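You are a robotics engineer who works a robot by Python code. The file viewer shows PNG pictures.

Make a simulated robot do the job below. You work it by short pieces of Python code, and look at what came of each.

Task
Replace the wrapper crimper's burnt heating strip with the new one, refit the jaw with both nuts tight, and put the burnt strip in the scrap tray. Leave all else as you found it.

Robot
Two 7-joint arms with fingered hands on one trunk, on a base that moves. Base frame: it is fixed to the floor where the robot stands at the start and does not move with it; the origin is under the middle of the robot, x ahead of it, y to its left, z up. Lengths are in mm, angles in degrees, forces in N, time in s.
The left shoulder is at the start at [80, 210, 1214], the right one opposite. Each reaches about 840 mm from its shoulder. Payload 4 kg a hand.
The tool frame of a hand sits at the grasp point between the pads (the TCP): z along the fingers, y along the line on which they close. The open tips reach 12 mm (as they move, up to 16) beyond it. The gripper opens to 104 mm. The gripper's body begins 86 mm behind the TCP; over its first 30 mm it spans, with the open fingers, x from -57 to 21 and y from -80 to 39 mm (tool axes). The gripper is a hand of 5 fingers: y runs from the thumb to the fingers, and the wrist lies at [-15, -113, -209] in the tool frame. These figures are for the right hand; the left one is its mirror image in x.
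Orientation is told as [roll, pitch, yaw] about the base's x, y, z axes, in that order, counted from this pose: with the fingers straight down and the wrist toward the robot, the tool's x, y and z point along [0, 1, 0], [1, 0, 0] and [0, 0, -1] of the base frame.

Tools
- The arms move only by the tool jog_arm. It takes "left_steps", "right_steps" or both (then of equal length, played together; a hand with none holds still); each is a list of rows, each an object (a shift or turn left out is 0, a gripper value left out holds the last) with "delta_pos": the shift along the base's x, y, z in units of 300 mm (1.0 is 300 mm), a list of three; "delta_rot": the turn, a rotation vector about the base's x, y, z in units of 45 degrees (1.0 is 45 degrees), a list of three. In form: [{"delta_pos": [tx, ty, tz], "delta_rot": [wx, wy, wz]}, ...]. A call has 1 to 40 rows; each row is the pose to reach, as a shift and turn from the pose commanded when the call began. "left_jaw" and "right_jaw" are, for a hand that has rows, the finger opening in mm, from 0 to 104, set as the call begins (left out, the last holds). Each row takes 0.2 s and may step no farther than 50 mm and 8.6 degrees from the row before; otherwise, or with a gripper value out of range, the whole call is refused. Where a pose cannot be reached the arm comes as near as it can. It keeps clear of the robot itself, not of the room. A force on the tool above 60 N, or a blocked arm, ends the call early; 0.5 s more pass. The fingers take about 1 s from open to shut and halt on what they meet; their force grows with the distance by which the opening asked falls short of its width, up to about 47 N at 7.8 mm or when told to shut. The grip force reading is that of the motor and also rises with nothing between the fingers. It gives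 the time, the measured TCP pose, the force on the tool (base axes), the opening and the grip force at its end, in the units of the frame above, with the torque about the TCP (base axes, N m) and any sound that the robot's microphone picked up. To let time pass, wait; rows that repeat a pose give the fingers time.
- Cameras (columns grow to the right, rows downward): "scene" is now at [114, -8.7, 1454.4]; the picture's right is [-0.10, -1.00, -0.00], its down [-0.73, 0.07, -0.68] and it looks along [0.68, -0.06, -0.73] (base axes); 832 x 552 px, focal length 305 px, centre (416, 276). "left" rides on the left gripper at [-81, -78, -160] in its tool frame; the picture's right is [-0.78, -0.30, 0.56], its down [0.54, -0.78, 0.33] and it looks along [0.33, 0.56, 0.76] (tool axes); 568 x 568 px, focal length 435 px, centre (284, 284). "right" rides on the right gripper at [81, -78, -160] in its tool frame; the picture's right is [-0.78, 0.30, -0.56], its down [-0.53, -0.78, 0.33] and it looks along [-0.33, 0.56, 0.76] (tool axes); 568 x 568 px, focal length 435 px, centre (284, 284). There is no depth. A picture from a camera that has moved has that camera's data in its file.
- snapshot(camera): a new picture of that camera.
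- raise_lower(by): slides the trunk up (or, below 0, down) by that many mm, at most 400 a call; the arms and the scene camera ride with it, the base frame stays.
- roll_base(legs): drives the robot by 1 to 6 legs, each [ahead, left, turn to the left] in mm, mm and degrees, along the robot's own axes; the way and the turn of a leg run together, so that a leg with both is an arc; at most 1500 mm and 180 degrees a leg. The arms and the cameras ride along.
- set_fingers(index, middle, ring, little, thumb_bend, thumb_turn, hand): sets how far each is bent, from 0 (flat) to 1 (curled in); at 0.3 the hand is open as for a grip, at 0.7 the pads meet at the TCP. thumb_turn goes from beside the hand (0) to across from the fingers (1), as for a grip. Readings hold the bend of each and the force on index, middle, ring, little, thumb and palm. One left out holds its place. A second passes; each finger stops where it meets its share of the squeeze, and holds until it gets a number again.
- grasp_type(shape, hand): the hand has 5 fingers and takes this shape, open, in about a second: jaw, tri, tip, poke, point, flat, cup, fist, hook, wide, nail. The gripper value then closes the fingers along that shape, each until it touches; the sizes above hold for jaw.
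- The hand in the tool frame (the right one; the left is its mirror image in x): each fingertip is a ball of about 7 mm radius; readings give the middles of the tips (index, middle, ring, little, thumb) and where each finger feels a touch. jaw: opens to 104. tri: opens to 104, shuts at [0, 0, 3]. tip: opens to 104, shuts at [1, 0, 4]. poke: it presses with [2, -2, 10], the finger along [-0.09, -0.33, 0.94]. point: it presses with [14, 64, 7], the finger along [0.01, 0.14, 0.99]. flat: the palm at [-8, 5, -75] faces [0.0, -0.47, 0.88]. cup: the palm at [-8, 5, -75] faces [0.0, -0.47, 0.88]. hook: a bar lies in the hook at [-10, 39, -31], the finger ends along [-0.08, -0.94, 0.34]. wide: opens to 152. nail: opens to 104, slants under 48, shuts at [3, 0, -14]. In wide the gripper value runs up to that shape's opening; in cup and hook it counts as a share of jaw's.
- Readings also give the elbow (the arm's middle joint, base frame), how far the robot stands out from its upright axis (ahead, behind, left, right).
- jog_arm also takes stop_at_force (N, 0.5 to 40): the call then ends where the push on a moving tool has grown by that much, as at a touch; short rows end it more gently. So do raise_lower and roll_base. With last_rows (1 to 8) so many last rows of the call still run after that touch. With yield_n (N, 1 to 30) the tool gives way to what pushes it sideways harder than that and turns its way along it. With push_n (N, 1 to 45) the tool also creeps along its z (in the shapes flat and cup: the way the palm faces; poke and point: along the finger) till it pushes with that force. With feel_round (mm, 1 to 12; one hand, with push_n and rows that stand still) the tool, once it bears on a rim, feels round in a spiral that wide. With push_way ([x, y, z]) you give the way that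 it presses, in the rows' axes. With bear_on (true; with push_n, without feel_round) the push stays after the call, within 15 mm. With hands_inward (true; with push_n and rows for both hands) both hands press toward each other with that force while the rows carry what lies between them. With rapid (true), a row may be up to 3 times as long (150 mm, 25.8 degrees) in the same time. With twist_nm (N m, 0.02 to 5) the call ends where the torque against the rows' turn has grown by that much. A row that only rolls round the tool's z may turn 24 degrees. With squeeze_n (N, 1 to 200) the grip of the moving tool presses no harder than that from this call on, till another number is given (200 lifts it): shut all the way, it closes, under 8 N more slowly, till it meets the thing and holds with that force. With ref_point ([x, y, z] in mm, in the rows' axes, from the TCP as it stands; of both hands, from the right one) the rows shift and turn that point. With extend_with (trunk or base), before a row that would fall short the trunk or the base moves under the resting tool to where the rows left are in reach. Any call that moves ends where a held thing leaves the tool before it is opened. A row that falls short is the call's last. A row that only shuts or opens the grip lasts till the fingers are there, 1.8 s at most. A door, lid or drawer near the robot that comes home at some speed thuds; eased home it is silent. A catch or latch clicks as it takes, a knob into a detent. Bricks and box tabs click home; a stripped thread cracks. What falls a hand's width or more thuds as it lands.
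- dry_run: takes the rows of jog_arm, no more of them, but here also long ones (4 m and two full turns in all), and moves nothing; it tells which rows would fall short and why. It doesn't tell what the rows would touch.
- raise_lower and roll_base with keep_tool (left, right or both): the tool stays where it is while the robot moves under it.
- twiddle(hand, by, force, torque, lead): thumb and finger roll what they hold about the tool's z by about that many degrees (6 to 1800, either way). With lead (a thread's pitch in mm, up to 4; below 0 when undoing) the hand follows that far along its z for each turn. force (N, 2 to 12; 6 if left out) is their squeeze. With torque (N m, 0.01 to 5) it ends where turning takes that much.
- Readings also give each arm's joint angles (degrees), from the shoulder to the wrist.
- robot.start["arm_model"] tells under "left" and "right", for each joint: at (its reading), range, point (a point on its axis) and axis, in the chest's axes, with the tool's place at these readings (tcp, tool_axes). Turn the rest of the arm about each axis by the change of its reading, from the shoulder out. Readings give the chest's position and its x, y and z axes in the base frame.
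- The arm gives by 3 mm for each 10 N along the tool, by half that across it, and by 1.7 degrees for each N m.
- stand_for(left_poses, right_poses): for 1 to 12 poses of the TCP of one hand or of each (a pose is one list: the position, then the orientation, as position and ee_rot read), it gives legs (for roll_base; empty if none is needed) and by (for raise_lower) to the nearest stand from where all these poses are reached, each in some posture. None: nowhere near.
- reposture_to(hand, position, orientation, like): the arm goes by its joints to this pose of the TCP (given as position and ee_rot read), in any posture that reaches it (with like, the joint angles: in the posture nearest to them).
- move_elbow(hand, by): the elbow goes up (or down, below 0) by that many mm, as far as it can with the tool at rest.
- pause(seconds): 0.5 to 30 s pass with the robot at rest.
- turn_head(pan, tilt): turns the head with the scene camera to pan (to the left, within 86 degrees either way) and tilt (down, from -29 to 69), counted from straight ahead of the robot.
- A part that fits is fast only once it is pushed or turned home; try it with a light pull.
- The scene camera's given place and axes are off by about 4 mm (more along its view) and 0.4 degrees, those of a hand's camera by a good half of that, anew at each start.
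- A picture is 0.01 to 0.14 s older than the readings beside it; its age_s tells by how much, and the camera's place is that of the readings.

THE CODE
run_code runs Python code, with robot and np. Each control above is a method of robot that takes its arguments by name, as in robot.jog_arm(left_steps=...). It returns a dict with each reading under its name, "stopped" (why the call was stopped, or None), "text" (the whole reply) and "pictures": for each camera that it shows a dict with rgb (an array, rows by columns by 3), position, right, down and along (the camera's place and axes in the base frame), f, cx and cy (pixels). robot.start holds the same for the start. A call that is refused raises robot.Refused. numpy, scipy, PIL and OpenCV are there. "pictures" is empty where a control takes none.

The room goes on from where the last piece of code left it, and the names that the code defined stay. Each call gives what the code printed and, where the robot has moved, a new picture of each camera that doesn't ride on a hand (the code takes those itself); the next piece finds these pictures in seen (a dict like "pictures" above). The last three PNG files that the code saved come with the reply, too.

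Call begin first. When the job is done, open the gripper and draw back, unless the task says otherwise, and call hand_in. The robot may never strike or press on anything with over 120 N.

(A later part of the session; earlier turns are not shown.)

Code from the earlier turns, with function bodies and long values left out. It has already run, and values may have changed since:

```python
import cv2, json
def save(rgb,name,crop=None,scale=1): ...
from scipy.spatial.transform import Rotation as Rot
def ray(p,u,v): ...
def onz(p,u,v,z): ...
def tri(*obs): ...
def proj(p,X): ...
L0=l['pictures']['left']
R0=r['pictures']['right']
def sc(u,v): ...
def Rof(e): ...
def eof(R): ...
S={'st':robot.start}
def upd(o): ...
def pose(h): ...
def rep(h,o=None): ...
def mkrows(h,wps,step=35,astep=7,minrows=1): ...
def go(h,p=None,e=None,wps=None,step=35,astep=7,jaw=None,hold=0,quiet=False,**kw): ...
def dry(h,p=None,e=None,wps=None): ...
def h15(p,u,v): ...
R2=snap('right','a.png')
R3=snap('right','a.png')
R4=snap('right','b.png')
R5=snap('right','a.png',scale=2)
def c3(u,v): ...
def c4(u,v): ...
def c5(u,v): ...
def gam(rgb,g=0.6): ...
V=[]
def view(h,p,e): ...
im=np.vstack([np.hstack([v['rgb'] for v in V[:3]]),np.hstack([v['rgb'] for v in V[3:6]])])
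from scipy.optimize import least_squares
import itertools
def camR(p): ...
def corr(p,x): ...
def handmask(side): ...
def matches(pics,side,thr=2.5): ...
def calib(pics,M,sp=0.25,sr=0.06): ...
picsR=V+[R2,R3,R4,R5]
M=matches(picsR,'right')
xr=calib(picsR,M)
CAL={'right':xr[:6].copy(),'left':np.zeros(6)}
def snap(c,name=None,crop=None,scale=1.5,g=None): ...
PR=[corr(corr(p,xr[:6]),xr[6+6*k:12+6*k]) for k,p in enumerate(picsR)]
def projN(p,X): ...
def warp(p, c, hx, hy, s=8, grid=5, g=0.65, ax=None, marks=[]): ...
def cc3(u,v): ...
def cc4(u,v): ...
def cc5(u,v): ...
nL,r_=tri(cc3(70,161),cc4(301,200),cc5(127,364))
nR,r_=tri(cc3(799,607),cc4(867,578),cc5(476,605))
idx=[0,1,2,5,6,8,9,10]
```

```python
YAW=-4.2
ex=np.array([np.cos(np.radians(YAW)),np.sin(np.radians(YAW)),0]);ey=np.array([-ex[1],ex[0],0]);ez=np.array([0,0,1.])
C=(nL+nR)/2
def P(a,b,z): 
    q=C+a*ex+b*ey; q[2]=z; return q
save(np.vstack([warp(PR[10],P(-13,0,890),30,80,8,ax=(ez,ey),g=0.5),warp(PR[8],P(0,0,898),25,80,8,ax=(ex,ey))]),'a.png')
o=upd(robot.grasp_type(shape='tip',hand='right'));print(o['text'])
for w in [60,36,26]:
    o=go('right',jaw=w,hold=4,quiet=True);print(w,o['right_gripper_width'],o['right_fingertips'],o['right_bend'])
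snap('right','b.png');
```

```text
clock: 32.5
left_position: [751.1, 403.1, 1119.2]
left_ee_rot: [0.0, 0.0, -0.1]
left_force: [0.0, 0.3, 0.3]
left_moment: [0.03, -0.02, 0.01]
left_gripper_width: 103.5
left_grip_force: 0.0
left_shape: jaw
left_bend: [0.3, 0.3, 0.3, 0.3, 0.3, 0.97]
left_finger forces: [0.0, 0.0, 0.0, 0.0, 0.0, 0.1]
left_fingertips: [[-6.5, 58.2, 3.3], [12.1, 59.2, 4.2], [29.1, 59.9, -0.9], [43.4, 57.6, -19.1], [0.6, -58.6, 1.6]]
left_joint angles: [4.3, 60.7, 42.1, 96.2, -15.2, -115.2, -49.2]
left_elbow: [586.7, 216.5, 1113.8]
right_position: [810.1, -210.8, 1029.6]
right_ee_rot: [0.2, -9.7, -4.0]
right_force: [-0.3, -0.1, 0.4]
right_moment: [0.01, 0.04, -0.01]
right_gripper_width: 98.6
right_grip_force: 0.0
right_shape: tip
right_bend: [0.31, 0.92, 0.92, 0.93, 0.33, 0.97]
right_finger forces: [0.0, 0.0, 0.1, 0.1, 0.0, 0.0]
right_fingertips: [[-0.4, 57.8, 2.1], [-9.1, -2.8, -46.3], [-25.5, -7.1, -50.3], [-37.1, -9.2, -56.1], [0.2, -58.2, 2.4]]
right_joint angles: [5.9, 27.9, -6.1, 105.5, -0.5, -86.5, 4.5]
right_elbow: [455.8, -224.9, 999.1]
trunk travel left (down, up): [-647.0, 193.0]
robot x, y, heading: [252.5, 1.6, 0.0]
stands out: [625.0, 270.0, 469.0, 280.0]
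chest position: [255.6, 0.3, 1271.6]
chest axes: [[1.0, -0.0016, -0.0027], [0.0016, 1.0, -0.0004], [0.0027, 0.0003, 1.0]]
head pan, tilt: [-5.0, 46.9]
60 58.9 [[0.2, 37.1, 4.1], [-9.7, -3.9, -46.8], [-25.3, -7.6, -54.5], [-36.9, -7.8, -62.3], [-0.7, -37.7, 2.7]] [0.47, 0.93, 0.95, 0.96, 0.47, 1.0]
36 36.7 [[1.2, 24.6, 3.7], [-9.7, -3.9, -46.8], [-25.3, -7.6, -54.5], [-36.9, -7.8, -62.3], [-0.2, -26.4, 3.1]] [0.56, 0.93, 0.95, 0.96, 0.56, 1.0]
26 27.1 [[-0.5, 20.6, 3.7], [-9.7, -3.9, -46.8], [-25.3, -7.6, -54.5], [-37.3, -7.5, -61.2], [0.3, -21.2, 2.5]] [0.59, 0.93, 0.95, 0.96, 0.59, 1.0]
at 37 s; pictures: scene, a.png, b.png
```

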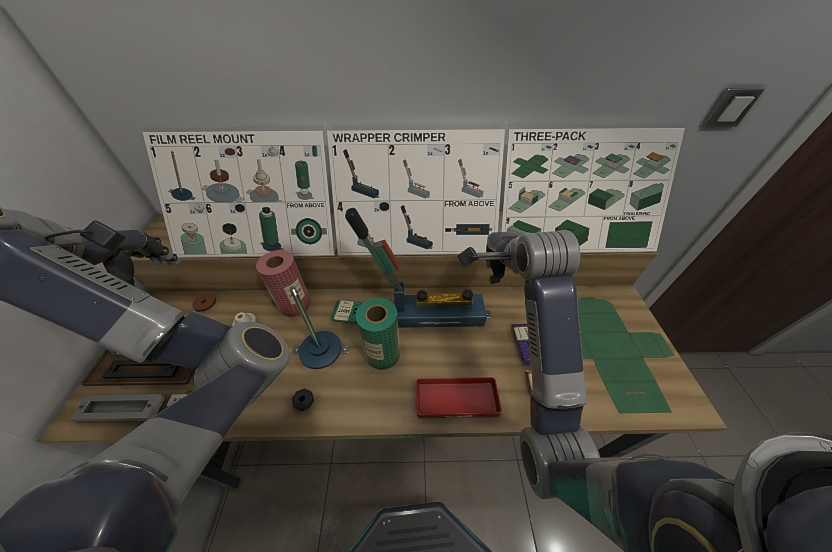

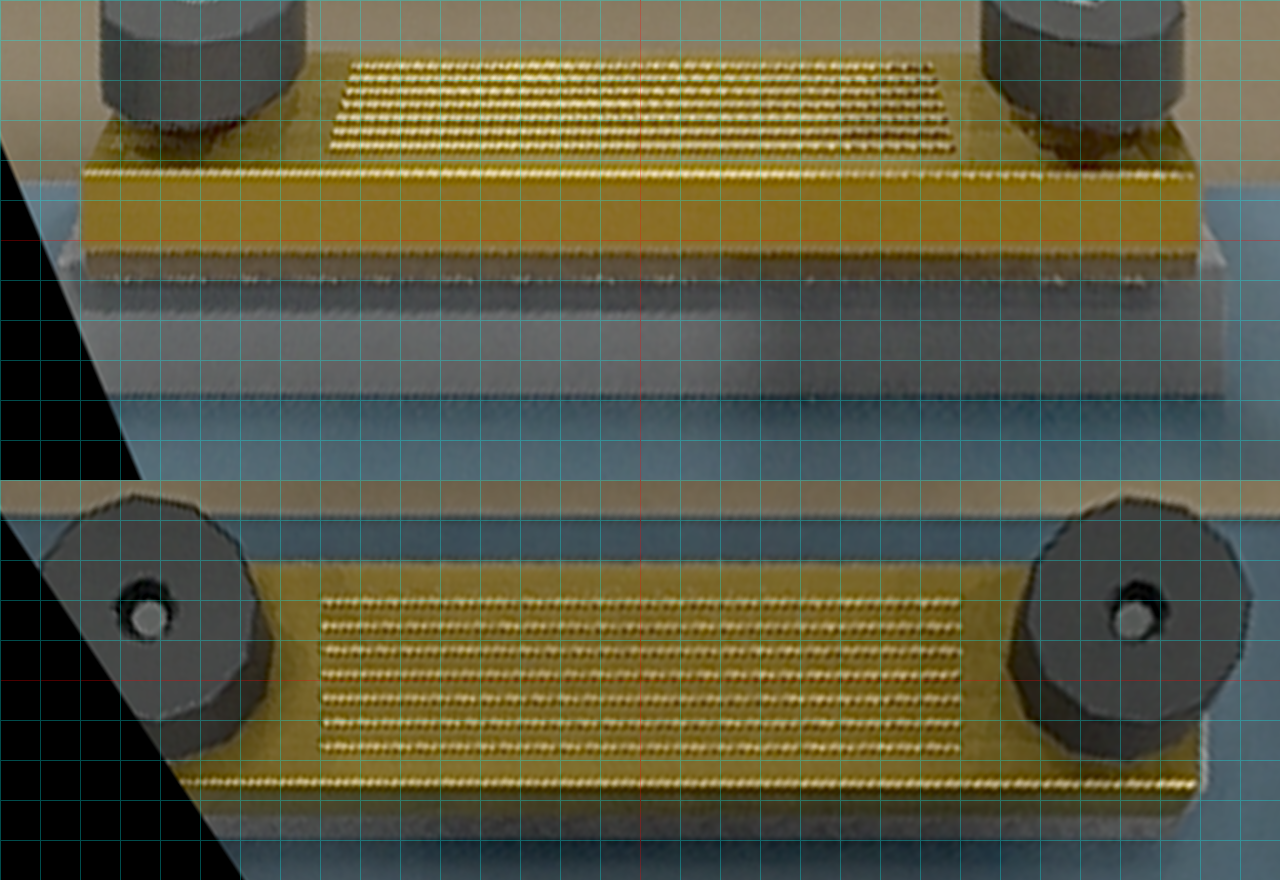

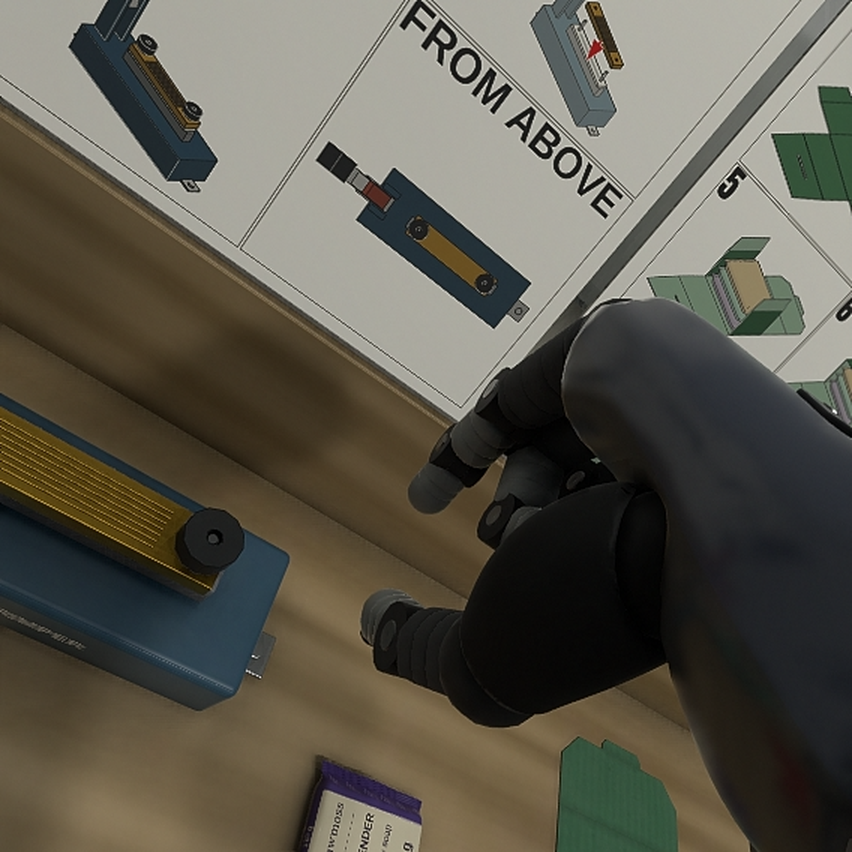

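```python
E0=[0,0,YAW]
def settle(h,p,e,tol=0.35,n=3,**kw):
    # repeat small corrections till measured pose is on target
    p=np.array(p,float)
    for i in range(n):
        q,Rq=pose(h); Rt=Rof(e) if np.shape(e)==(3,) else e
        if np.linalg.norm(q-p)<tol and np.degrees(np.linalg.norm(Rot.from_matrix(Rt@Rq.T).as_rotvec()))<0.25: break
        go(h,p,e,hold=1,quiet=True,**kw)
    rep(h)
go('right',[nR[0],nR[1],945],E0,jaw=42,step=25,hold=1)
settle('right',[nR[0],nR[1],945],E0)
go('right',[nR[0],nR[1],912.5],E0,step=8,stop_at_force=5,hold=1)
settle('right',[nR[0],nR[1],912.5],E0)
p=snap('right','a.png',(130,230,420,520),3.5,g=0.65)
print(S['st']['right_fingertips'],S['st']['right_joint angles'],S['st']['right_elbow'])
save(warp(p,nR,25,25,12),'b.png')
```

```text
right t 38.8 pos [848.1, -183.2, 945.8] rot [-0.3, -0.2, -3.9] F [0.1, -0.3, 0.3] M [0.01, 0.0, 0.01] w 41.2 gf 0.0 ff [0.0, 0.1, 0.1, 0.1, 0.1, 0.0] stop: None
right t 41.0 pos [846.0, -180.1, 945.0] rot [0.2, -0.2, -3.9] F [0.3, 0.9, 0.0] M [0.0, 0.03, -0.01] w 41.2 gf 0.0 ff [0.0, 0.1, 0.0, 0.0, 0.0, 0.0] stop: None
right t 42.7 pos [849.3, -180.7, 912.0] rot [-0.4, 0.6, -3.9] F [-0.1, 0.7, 0.2] M [-0.01, 0.0, 0.0] w 41.2 gf 0.0 ff [0.1, 0.0, 0.0, 0.0, 0.1, 0.1] stop: None
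right t 44.8 pos [846.3, -182.9, 913.6] rot [-0.1, 0.1, -4.4] F [0.6, -0.1, -0.1] M [-0.01, 0.02, 0.0] w 41.2 gf 0.2 ff [0.0, 0.1, 0.1, 0.0, 0.0, 0.0] stop: None
[[0.0, 28.2, 3.7], [-9.7, -3.9, -46.8], [-25.3, -7.6, -54.5], [-37.3, -7.5, -61.2], [-0.5, -28.9, 3.6]] [2.0, 28.3, -7.3, 82.7, -2.6, -74.2, 9.8] [455.3, -216.5, 999.2]
at 45 s; pictures: scene, a.png, b.png
```

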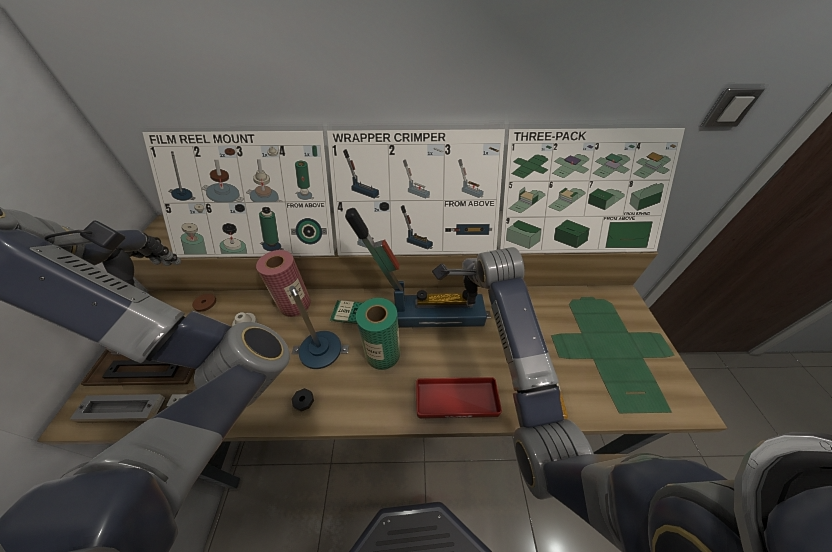

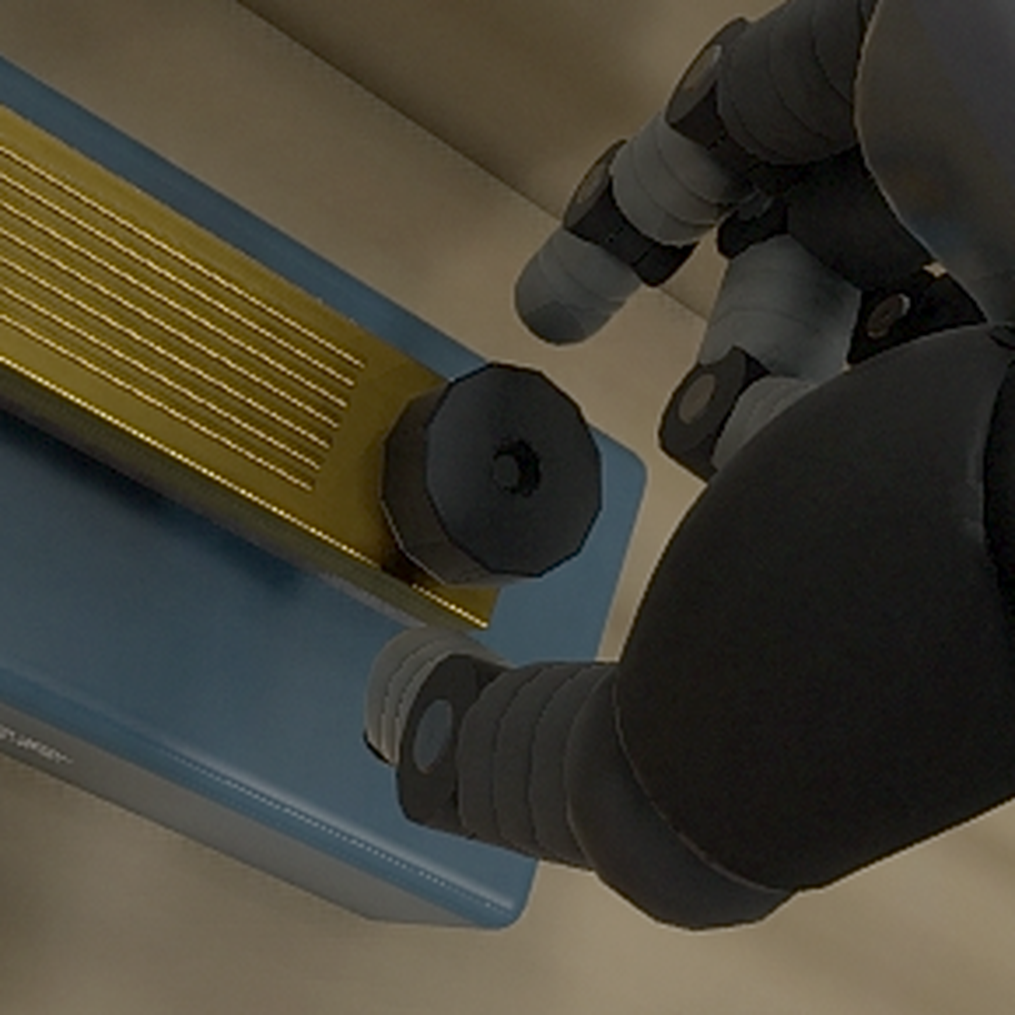

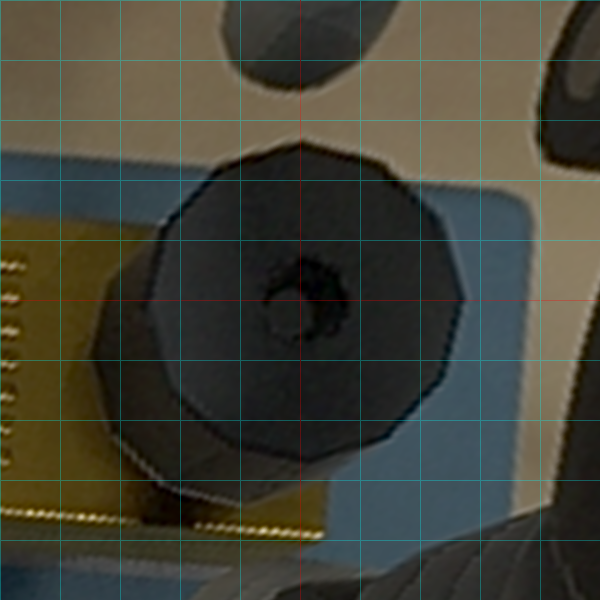

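```python
def rel(h,d=(0,0,0),r=(0,0,0),n=1,hold=0,jaw=None,quiet=False,**kw):
    d=np.array(d,float);r=np.array(r,float)
    rows=[{'delta_pos':(d*i/n/300).tolist(),'delta_rot':(r*i/n/45).tolist()} for i in range(1,n+1)]
    rows+=[rows[-1]]*hold
    a={h+'_steps':rows}
    if jaw is not None: a[h+'_jaw']=jaw
    o=upd(robot.jog_arm(**a,**kw))
    if not quiet: rep(h,o)
    return o
def st(tag=''):
    o=S['st'];print(tag,o['clock'],o['right_position'],o['right_ee_rot'],o['chest position'],o['right_joint angles'])
st()
upd(robot.pause(seconds=1));st('pause')
upd(robot.pause(seconds=1));st('pause')
rel('right',quiet=True,hold=2);st('zero')
for k in range(4):
    rel('right',(0,0.7,0),quiet=True,hold=2);st('+.7y')
for k in range(3):
    rel('right',(0,-0.7,0),quiet=True,hold=2);st('-.7y')
rel('right',quiet=True,hold=10);st('zero')
```

```text
44.8 [846.3, -182.9, 913.6] [-0.1, 0.1, -4.4] [255.9, 0.4, 1271.6] [2.0, 28.3, -7.3, 82.7, -2.6, -74.2, 9.8]
pause 45.8 [845.9, -182.4, 913.3] [-0.1, 0.1, -4.4] [255.8, 0.4, 1271.6] [2.0, 28.4, -7.3, 82.7, -2.6, -74.3, 9.8]
pause 46.8 [845.9, -182.4, 913.2] [-0.1, 0.1, -4.4] [255.8, 0.4, 1271.6] [2.0, 28.4, -7.3, 82.7, -2.6, -74.3, 9.8]
zero 47.5 [845.9, -182.4, 913.2] [-0.1, 0.1, -4.4] [255.8, 0.4, 1271.6] [2.0, 28.4, -7.3, 82.7, -2.6, -74.3, 9.8]
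+.7y 48.2 [846.0, -181.4, 914.3] [-0.1, 0.1, -4.4] [255.9, 0.4, 1271.6] [1.9, 28.5, -7.3, 82.5, -2.7, -74.2, 9.9]
+.7y 48.9 [845.9, -179.9, 912.1] [-0.1, 0.1, -4.4] [255.8, 0.4, 1271.6] [1.8, 28.3, -7.4, 82.7, -2.7, -74.2, 10.0]
+.7y 49.6 [846.4, -180.8, 913.0] [-0.1, 0.1, -4.4] [255.8, 0.4, 1271.6] [1.7, 28.3, -7.4, 82.7, -2.8, -74.3, 10.1]
+.7y 50.3 [844.8, -180.6, 913.6] [-0.1, 0.1, -4.4] [255.8, 0.4, 1271.6] [1.7, 28.5, -7.4, 82.5, -2.8, -74.3, 10.2]
-.7y 51.0 [845.3, -180.8, 913.4] [-0.1, 0.1, -4.4] [255.8, 0.4, 1271.6] [1.8, 28.5, -7.4, 82.4, -2.8, -74.1, 10.1]
-.7y 51.9 [847.1, -179.7, 913.6] [-0.1, 0.1, -4.4] [255.8, 0.4, 1271.6] [1.8, 28.5, -7.4, 82.5, -2.7, -74.3, 10.0]
-.7y 52.6 [846.9, -180.1, 913.7] [-0.1, 0.1, -4.4] [255.8, 0.4, 1271.6] [1.8, 28.5, -7.3, 82.5, -2.7, -74.3, 10.0]
zero 54.9 [847.0, -180.0, 913.8] [-0.1, 0.1, -4.4] [255.8, 0.4, 1271.6] [1.8, 28.6, -7.3, 82.5, -2.7, -74.3, 10.0]
at 55 s; pictures: scene
```

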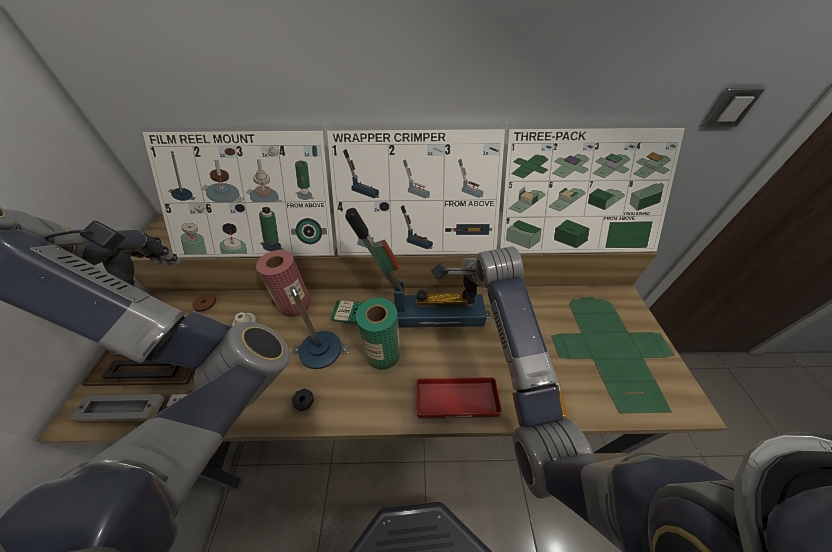

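```python
CMD={'right':[np.array([846.1,-181.2,913.3]),Rof([-0.1,0.1,-4.4])],'left':[np.array([751.5,402.8,1118.8]),Rof([0,0,-0.1])]}
def mkrows(h,wps,step=35,astep=7,minrows=1):
    p0,R0_=CMD[h];rows=[];pp,Rp=p0,R0_
    for (p,e) in wps:
        p=pp if p is None else np.array(p,float)
        R=Rp if e is None else (Rof(e) if np.shape(e)==(3,) else np.array(e))
        rv=Rot.from_matrix(R@Rp.T).as_rotvec()
        n=max(minrows,int(np.ceil(np.linalg.norm(p-pp)/step-1e-6)),int(np.ceil(np.degrees(np.linalg.norm(rv))/astep-1e-6)))
        for i in range(1,n+1):
            Ri=Rot.from_rotvec(rv*i/n).as_matrix()@Rp
            rows.append({'delta_pos':((pp+(p-pp)*i/n-p0)/300).tolist(),'delta_rot':(Rot.from_matrix(Ri@R0_.T).as_rotvec(degrees=True)/45).tolist()})
        pp,Rp=p,R
    return rows,pp,Rp
def rep(h,o=None):
    o=o or S['st']
    print(h,'t',o['clock'],'pos',o[h+'_position'],'err',np.round(np.array(o[h+'_position'])-CMD[h][0],1),'rot',o[h+'_ee_rot'],'F',o[h+'_force'],'M',o[h+'_moment'],'w',o[h+'_gripper_width'],'gf',o[h+'_grip_force'],'ff',o[h+'_finger forces'],'stop:',o['stopped'])
    extra(o)
KN=('clock','left_','right_','trunk','robot x','stands','chest','head')
def extra(o):
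    for ln in o['text'].split('\n'):
        if not ln.startswith(KN) or ln.split(':')[0] not in robot.start: print('   >>',ln)
def sync(h): CMD[h]=list(pose(h))
def go(h,p=None,e=None,wps=None,step=35,astep=7,jaw=None,hold=0,quiet=False,**kw):
    rows,pp,Rp=mkrows(h,wps or [(p,e)],step,astep)
    rows+= [rows[-1]]*hold
    a={h+'_steps':rows}
    if jaw is not None: a[h+'_jaw']=jaw
    o=upd(robot.jog_arm(**a,**kw))
    CMD[h]=[pp,Rp]
    if o['stopped'] or 'push_n' in kw or 'yield_n' in kw:
        q=pose(h)[0]
        if 'yield_n' in kw or 'twist_nm' in kw or 'feel_round' in kw: CMD[h][0]=q
        else:
            CMD[h][0]=pp.copy()
            for i in range(3):
                if abs(q[i]-pp[i])>2.2 or i==2: CMD[h][0][i]=q[i]
        if np.degrees(np.linalg.norm(Rot.from_matrix(pose(h)[1]@Rp.T).as_rotvec()))>1: CMD[h][1]=pose(h)[1]
    if not quiet: rep(h,o)
    return o
def dry(h,p=None,e=None,wps=None):
    rows=mkrows(h,wps or [(p,e)],50,8.5)[0]
    o=robot.dry_run(**{h+'_steps':rows}); print(o['text']); return o
go('right',[nR[0],nR[1],912.8],E0,hold=1)
p=snap('right'); print(p['tcp'][1].T@(p['raw']['position']-p['tcp'][0]))
o=upd(robot.twiddle(hand='right',by=-360,force=8,lead=-1));rep('right')
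print(o['right_fingertips'])
p=snap('right','a.png',(130,230,420,520),3.5,g=0.65)
save(warp(p,nR,25,25,12),'b.png')
```

```text
right t 55.6 pos [847.2, -181.2, 912.7] err [ 0.5  0.1 -0.1] rot [0.3, -0.4, -4.0] F [0.1, 0.3, 0.0] M [0.0, -0.03, -0.03] w 41.2 gf 0.0 ff [0.0, 0.0, 0.1, 0.0, 0.0, 0.0] stop: None
   >> right joints allow a turn about the tool's z of: [120.0, -120.0]
[  81.06  -75.87 -159.21]
right t 91.0 pos [846.8, -181.7, 914.5] err [ 0.1 -0.4  1.7] rot [0.3, 0.0, -3.7] F [-0.2, -0.3, 0.1] M [0.0, 0.0, -0.03] w 31.2 gf 0.0 ff [0.1, 0.0, 0.0, 0.0, 0.1, 0.0] stop: None
   >> left_mean force: [-0.04, -0.06, 0.06]
   >> right_mean force: [0.04, 0.05, 0.33]
   >> fingers rolled: -360.0
   >> strokes: 4
[[-0.1, 24.7, 4.4], [-8.6, -3.9, -46.7], [-23.9, -7.1, -56.0], [-36.0, -8.3, -61.9], [0.6, -24.5, 3.7]]
at 91 s; pictures: scene, a.png, b.png
```

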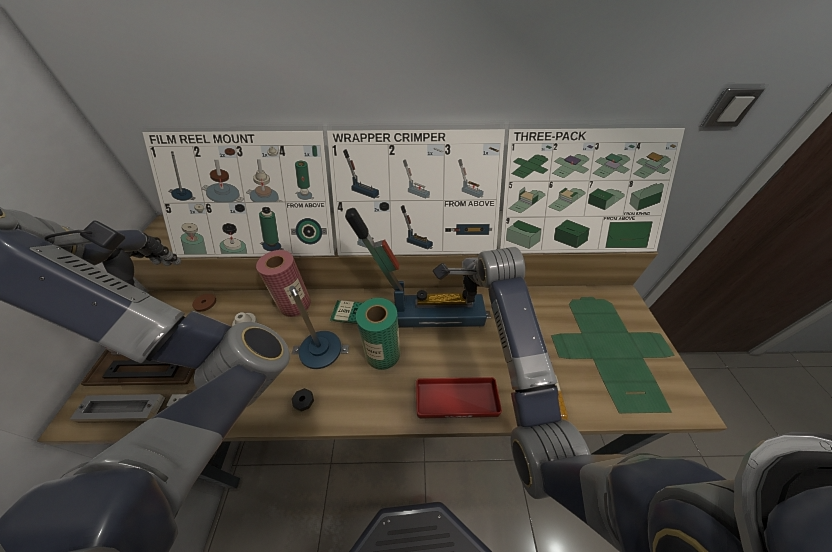

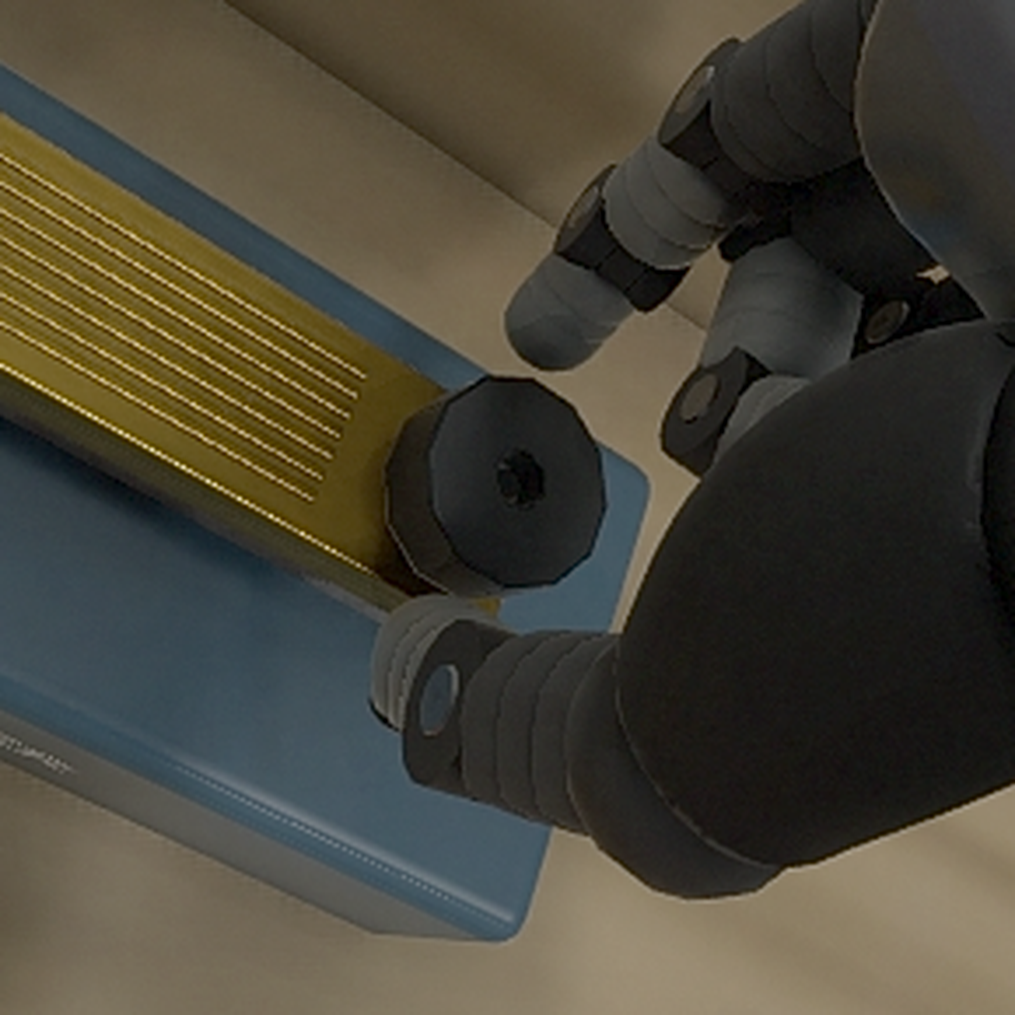

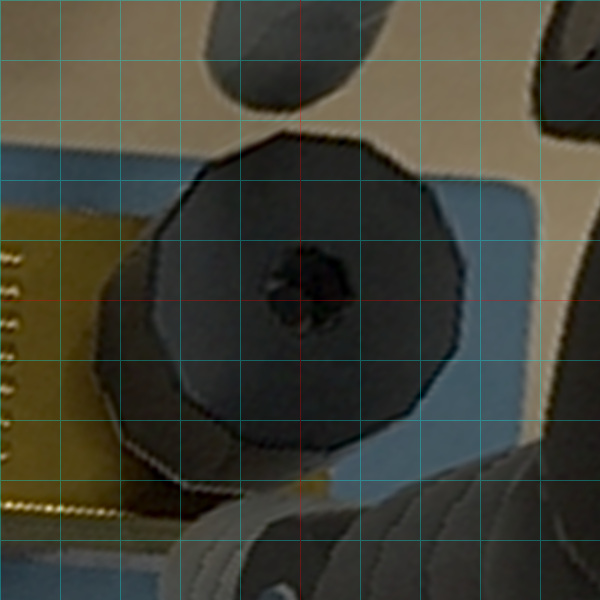

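```python
import time
pA=p
t0=time.time()
o=upd(robot.twiddle(hand='right',by=-720,force=6,lead=-1));rep('right')
print(time.time()-t0)
p=snap('right','a.png',(130,230,420,520),3.5,g=0.65)
save(np.hstack([warp(pA,nR,25,25,12,g=0.5),warp(p,nR,25,25,12,g=0.5)]),'b.png')
print(p['position'],pA['position'])
```

```text
right t 153.8 pos [846.1, -183.7, 918.0] err [-0.6 -2.4  5.2] rot [0.7, -0.2, -3.8] F [0.1, -0.4, 0.6] M [-0.02, 0.01, -0.04] w 25.7 gf 0.1 ff [0.1, 0.0, 0.1, 0.1, 0.0, 0.0] stop: None
   >> left_mean force: [0.0, 0.12, -0.16]
   >> right_mean force: [-0.15, 0.32, 0.01]
   >> fingers rolled: -720.0
   >> strokes: 6
80.00212597846985
[ 774.43 -100.14 1076.65] [ 776.22  -97.05 1072.95]
at 154 s; pictures: scene, a.png, b.png
```

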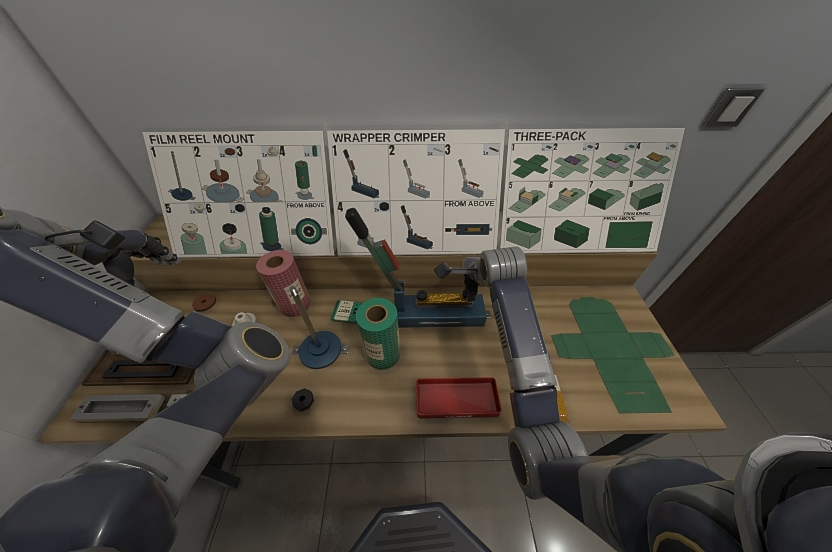

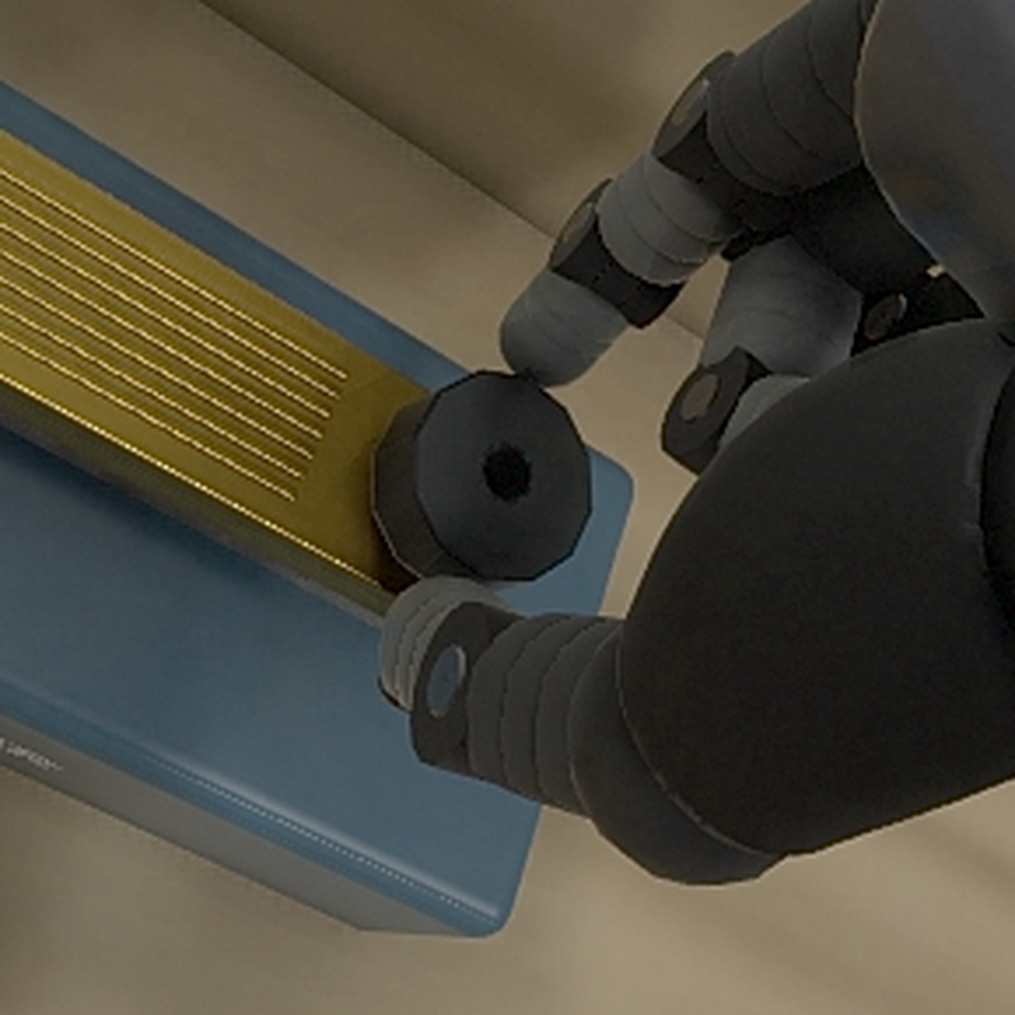

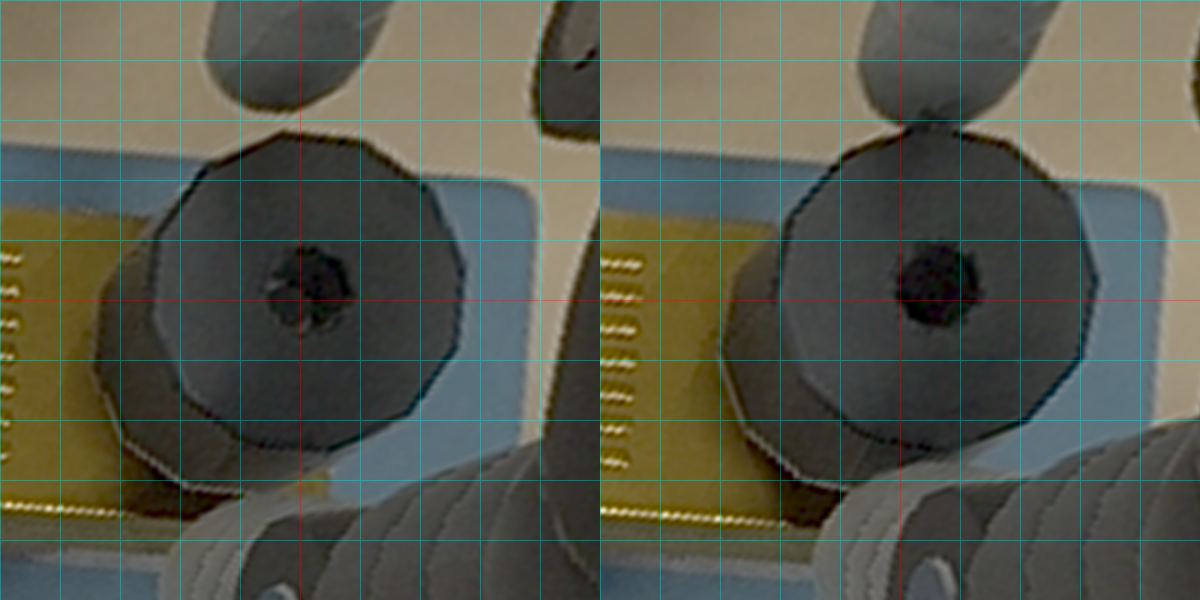

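```python
SIFT=cv2.SIFT_create(contrastThreshold=0.012)
def feats(p,side):
    g=cv2.cvtColor(gam(p['rgb'],0.7),cv2.COLOR_RGB2GRAY)
    g=cv2.resize(g,None,fx=2,fy=2,interpolation=cv2.INTER_CUBIC)
    m=handmask(side).copy()
    poly=np.array([[265,300],[330,240],[400,300],[400,500],[230,480],[230,390]])
    if side=='left': poly=np.c_[568-poly[:,0],poly[:,1]]
    cv2.fillPoly(m,[poly.astype(np.int32)],0)
    k,d=SIFT.detectAndCompute(g,cv2.resize(m,None,fx=2,fy=2))
    return np.array([(np.array(q.pt)+0.25)/2 for q in k]),d
def buildmap(pics,side):
    F=[feats(p,side) for p in pics];bf=cv2.BFMatcher()
    obs={}
    for i,j in itertools.combinations(range(len(pics)),2):
        for a,b in bf.knnMatch(F[i][1],F[j][1],k=2):
            if a.distance<0.72*b.distance:
                X,r=tri((pics[i],*F[i][0][a.queryIdx]),(pics[j],*F[j][0][a.trainIdx]))
                if r.max()<0.3 and 500<X[0]<1200 and 800<X[2]<1250:
                    obs.setdefault((i,a.queryIdx),[]).append((j,a.trainIdx));obs.setdefault((j,a.trainIdx),[]).append((i,a.queryIdx))
    XX=[];DD=[]
    for k,v in obs.items():
        T=[k]+v
        X,r=tri(*[(pics[i],*F[i][0][q]) for i,q in T])
        ds=np.array([(X-pics[i]['position'])/np.linalg.norm(X-pics[i]['position']) for i,q in T])
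        ang=np.degrees(np.arccos(np.clip((ds@ds.T).min(),-1,1)))
        if r.max()<0.45 and ang>(10 if len(T)>2 else 15): XX.append(X);DD.append(F[k[0]][1][k[1]])
    return np.array(XX),np.array(DD)
MX,MD=buildmap(PR,'right')
print(len(MX),'low',(MX[:,2]<935).sum())
def onstack(X):
    d=X-C; return (abs(d@ex)<17)&(abs(d@ey)<74)&(X[:,2]>883)&(X[:,2]<925)
print('stack',onstack(MX).sum())
def loc(p,side='right',usestack=False,verbose=True):
    uv,d=feats(p,side);keep=np.ones(len(MX),bool) if usestack else ~onstack(MX)
    X=MX[keep];D=MD[keep];z=(X-p['position'])@p['along'];pr=projN(p,X)
    A=[];B=[]
    for u,dd in zip(uv,d):
        near=np.where((np.abs(pr-u).max(1)<9)&(z>30))[0]
        if len(near):
            dist=np.linalg.norm(D[near]-dd,axis=1);k=dist.argmin()
            if dist[k]<230: A.append(X[near[k]]);B.append(u)
    A=np.array(A);B=np.array(B)
    if len(A)<8:
        print('loc: too few',len(A));return p
    def res(x,s):
        e=(projN(corr(p,x),A)-B);n=np.linalg.norm(e,axis=1)/s+1e-9
        return np.r_[(e/s*(np.sqrt(2*np.log1p(n**2/2))/n)[:,None]).ravel()*0.6,x[:3]/1.0,x[3:]/0.2]
    x=np.zeros(6)
    for s_ in (2,0.8,0.4): sol=least_squares(res,x,args=(s_,));x=sol.x
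    q=corr(p,x);e=np.linalg.norm(projN(q,A)-B,axis=1)
    q['tcpv']=tcpof(q,side)
    if verbose: print('loc n',len(A),'inl',(e<0.8).sum(),'low',((e<0.8)&(A[:,2]<935)).sum(),'x',x,'tcp',q['tcpv'][0],eof(q['tcpv'][1]))
    return q
MOUNT={'right':(np.array([81,-78,-160.]),None),'left':(np.array([-81,-78,-160.]),None)}
# nominal mount from the readings of all views
def mountfit(pics):
    ts=[p['tcp'][1].T@(np.array(p['position'])-p['tcp'][0]) for p in pics];Rs=Rot.from_matrix([p['tcp'][1].T@camR(p) for p in pics])
    print(np.array(ts)); print((Rs*Rs.mean().inv()).as_rotvec(degrees=True))
    return np.mean(ts,0),Rs.mean().as_matrix()
mt,mR=mountfit(V);print(mt,mR.T.round(4).tolist())
st0=robot.start
print(camR(L0).T@Rof(st0['left_ee_rot']), camR(R0).T@Rof(st0['right_ee_rot']))
```

```text
2537 low 87
stack 39
[[  80.54  -76.67 -158.52]
 [  80.67  -77.14 -160.27]
 [  80.38  -75.82 -159.73]
 [  82.33  -77.07 -158.78]
 [  81.53  -76.26 -159.69]
 [  80.09  -78.15 -159.87]
 [  81.08  -77.09 -158.68]]
[[-0.08  0.11 -0.06]
 [ 0.01 -0.05 -0.11]
 [ 0.04 -0.15 -0.01]
 [-0.05 -0.02  0.07]
 [-0.03  0.15  0.05]
 [ 0.11  0.05  0.04]
 [ 0.   -0.1   0.03]]
[  80.95  -76.89 -159.36] [[-0.7759, 0.2967, -0.5568], [-0.5354, -0.7764, 0.3324], [-0.3337, 0.556, 0.7613]]
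[[-0.78 -0.3   0.56]
 [ 0.54 -0.78  0.33]
 [ 0.34  0.55  0.76]] [[-0.78  0.3  -0.56]
 [-0.53 -0.78  0.33]
 [-0.33  0.56  0.76]]
at 154 s; pictures: none, as the robot has not moved
```

```python
MT={'right':np.array([81,-77.6,-159.7]),'left':np.array([-81,-77.6,-159.7])}
MR={'right':mR,'left':np.diag([-1,1,1])@mR@np.diag([-1,1,1])}
def tcpof(q,side):
    x=CAL[side];Rc=camR(q)@Rot.from_rotvec(np.radians(x[3:6])).as_matrix().T
    pos=np.array(q['position'])-Rc@x[:3];Rt=Rc@MR[side].T
    return pos-Rt@MT[side],Rt
qA=loc(pA,usestack=True);print(pA['tcp'][0],tcpof(pA,'right')[0])
q=loc(p,usestack=True);print(p['tcp'][0],tcpof(p,'right')[0])
for k in range(2):
    p2=snap('right');print(p2['position'],p2['age_s']);q2=loc(p2,usestack=True)
save(np.hstack([warp(qA,nR+[0,0,1],25,25,12,g=0.5),warp(q,nR+[0,0,3],25,25,12,g=0.5)]),'b.png')
```

```text
loc n 107 inl 52 low 2 x [-0.18  0.05  0.19 -0.09 -0.02 -0.02] tcp [ 847.15 -181.06  914.52] [ 0.31  0.06 -3.81]
[ 846.8 -181.7  914.5] [ 847.42 -181.02  914.87]
loc n 127 inl 72 low 2 x [-0.7  -0.85 -0.08 -0.03 -0.13 -0.06] tcp [ 846.48 -182.33  918.28] [ 0.68 -0.2  -3.89]
[ 846.1 -183.7  918. ] [ 846.21 -183.59  918.55]
[ 774.43 -100.14 1076.65] 0.038
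loc n 119 inl 65 low 1 x [-0.62 -0.81 -0.14 -0.03 -0.15 -0.08] tcp [ 846.43 -182.34  918.33] [ 0.69 -0.19 -3.88]
[ 774.43 -100.14 1076.65] 0.038
loc n 122 inl 64 low 1 x [-0.65 -0.67  0.04  0.02 -0.14 -0.06] tcp [ 846.57 -182.39  918.17] [ 0.71 -0.24 -3.86]
at 154 s; pictures: b.png
```

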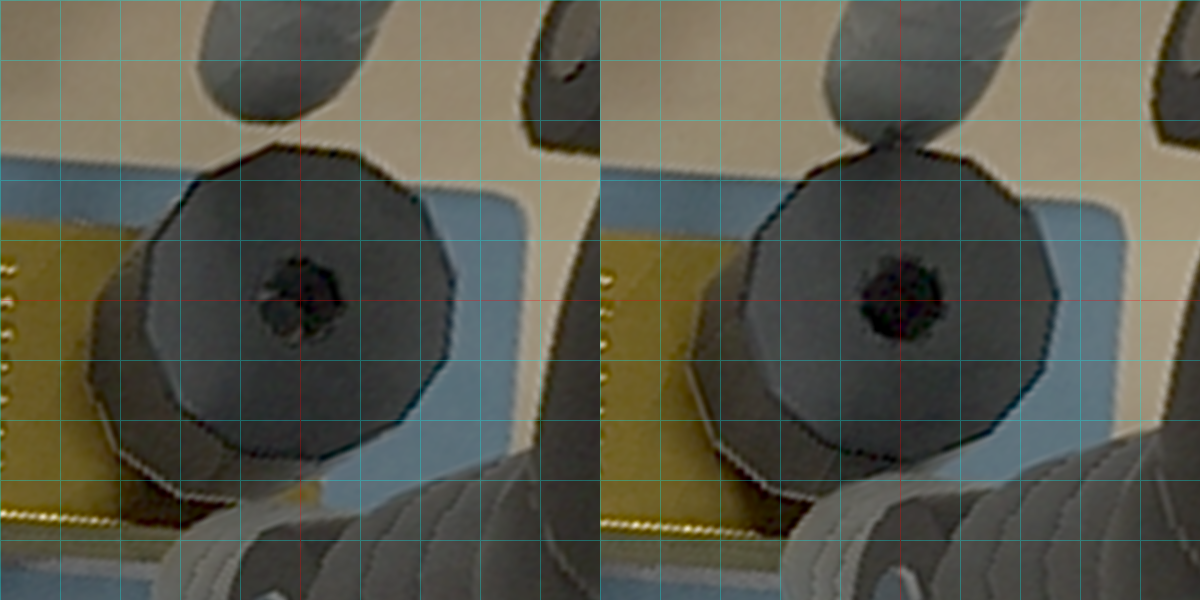

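```python
def vsync(h='right',usestack=False,verbose=False):
    p=loc(snap(h),h,usestack,verbose)
    if 'tcpv' in p: CMD[h]=[p['tcpv'][0].copy(),p['tcpv'][1].copy()]
    return p
q=vsync(verbose=True)
go('right',[nR[0],nR[1],915.5],E0,jaw=34,hold=3)
q=loc(snap('right'))
o=upd(robot.twiddle(hand='right',by=-1440,force=6,lead=-1));rep('right')
q=loc(snap('right','a.png',(130,230,420,520),3.5,g=0.65))
save(warp(q,nR+[0,0,7],25,25,12,g=0.5),'b.png')
```

```text
loc n 123 inl 66 low 0 x [-0.5  -0.53  0.05  0.05 -0.17 -0.11] tcp [ 846.58 -182.51  918.2 ] [ 0.71 -0.23 -3.8 ]
right t 154.7 pos [847.4, -181.1, 916.5] err [0.7 0.2 1. ] rot [0.0, -0.1, -3.9] F [0.1, 0.3, 0.3] M [0.0, -0.02, 0.01] w 28.9 gf 0.0 ff [0.0, 0.1, 0.1, 0.0, 0.0, 0.1] stop: None
   >> left_mean force: [0.01, -0.13, 0.06]
   >> right_mean force: [0.16, 0.36, -0.04]
   >> right joints allow a turn about the tool's z of: [120.0, -120.0]
loc n 119 inl 61 low 2 x [-1.11 -0.34  0.43  0.01 -0.12 -0.11] tcp [ 847.92 -180.51  916.06] [ 0.15 -0.22 -3.89]
right t 188.9 pos [844.8, -180.8, 922.3] err [-1.9  0.5  6.8] rot [0.2, -0.3, 95.7] F [0.2, -0.2, -1.2] M [-0.02, 0.0, 0.01] w 20.0 gf 5.8 ff [5.8, 0.1, 0.1, 0.0, 6.5, 0.0] stop: it has come off its thread and is still held
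   >> right_touch: [[0.6, 13.6, 4.4], -, -, -, [-0.3, -13.0, 2.2]]
   >> fingers rolled: -460.0
   >> strokes: 4
   >> stopped: it has come off its thread and is still held
loc n 12 inl 1 low 0 x [-0.58  0.32 -0.05 -0.11 -0.08 -0.06] tcp [ 846.92 -180.81  922.1 ] [ 0.24 -0.16 95.72]
at 189 s; pictures: scene, a.png, b.png
```

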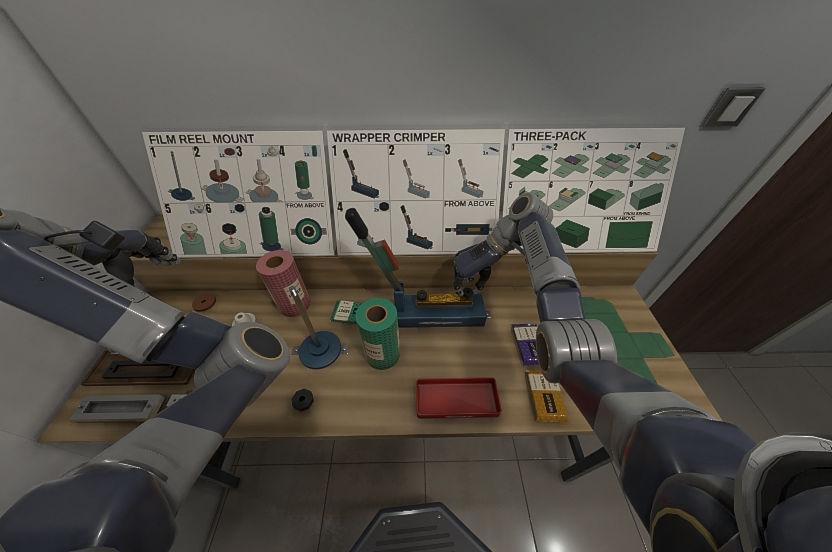

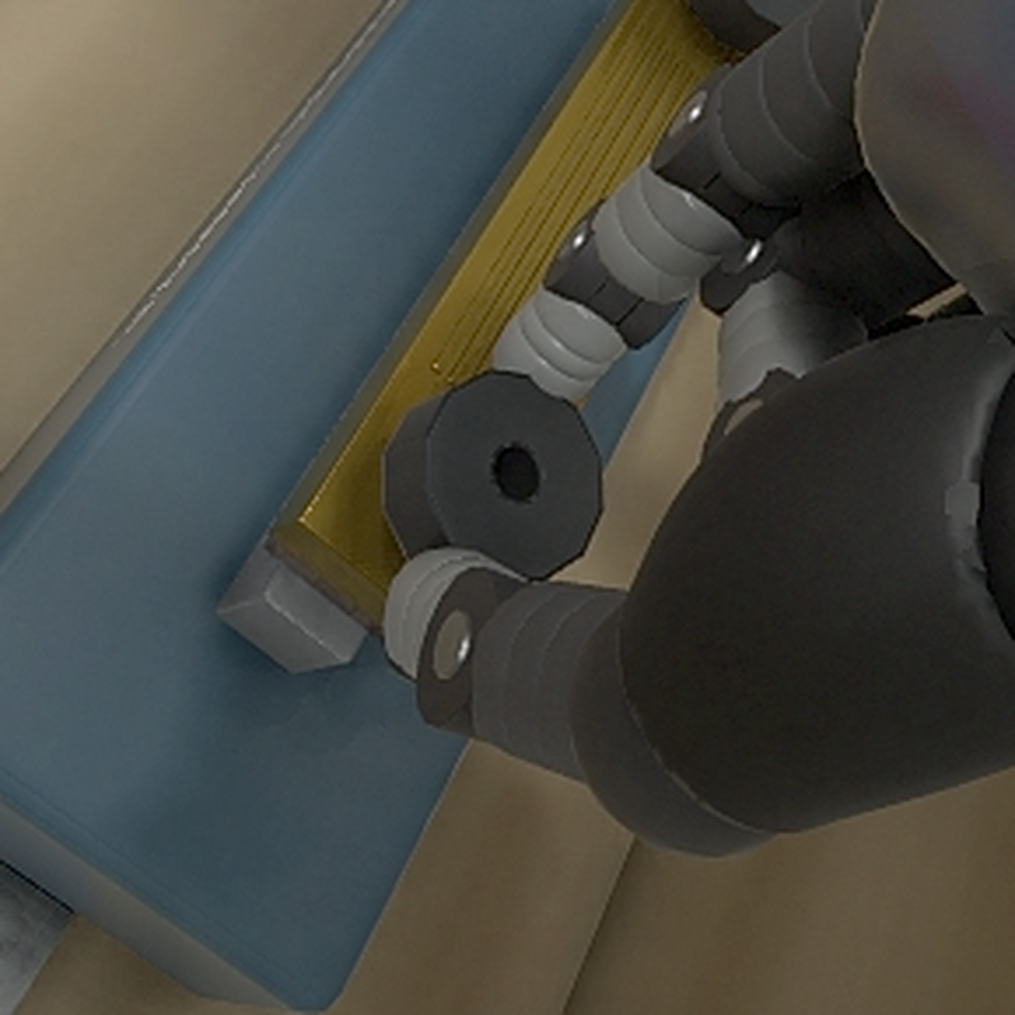

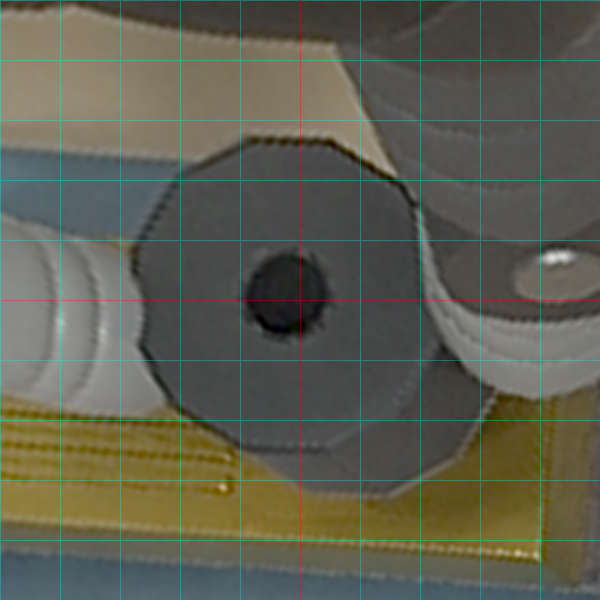

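```python
CMD['right']=[np.array([846.0,-180.8,922.2]),Rof([0.2,-0.2,95.7])]
o=go('right',[846.0,-180.8,950],None,step=5,stop_at_force=4)
p=snap('right','a.png',(130,230,420,520),3.5,g=0.65)
```

```text
right t 190.4 pos [845.9, -180.6, 948.2] err [-0.1  0.2 -1.8] rot [0.3, -0.3, 95.7] F [0.7, -1.1, -0.4] M [-0.03, 0.0, 0.03] w 31.3 gf 47.1 ff [30.9, 0.0, 0.1, 0.0, 30.8, 0.1] stop: None
   >> right_touch: [[-1.7, 31.0, 2.4], -, -, -, [4.5, 5.6, -1.6]]
   >> right joints allow a turn about the tool's z of: [220.0, -20.0]
at 190 s; pictures: scene, a.png
```

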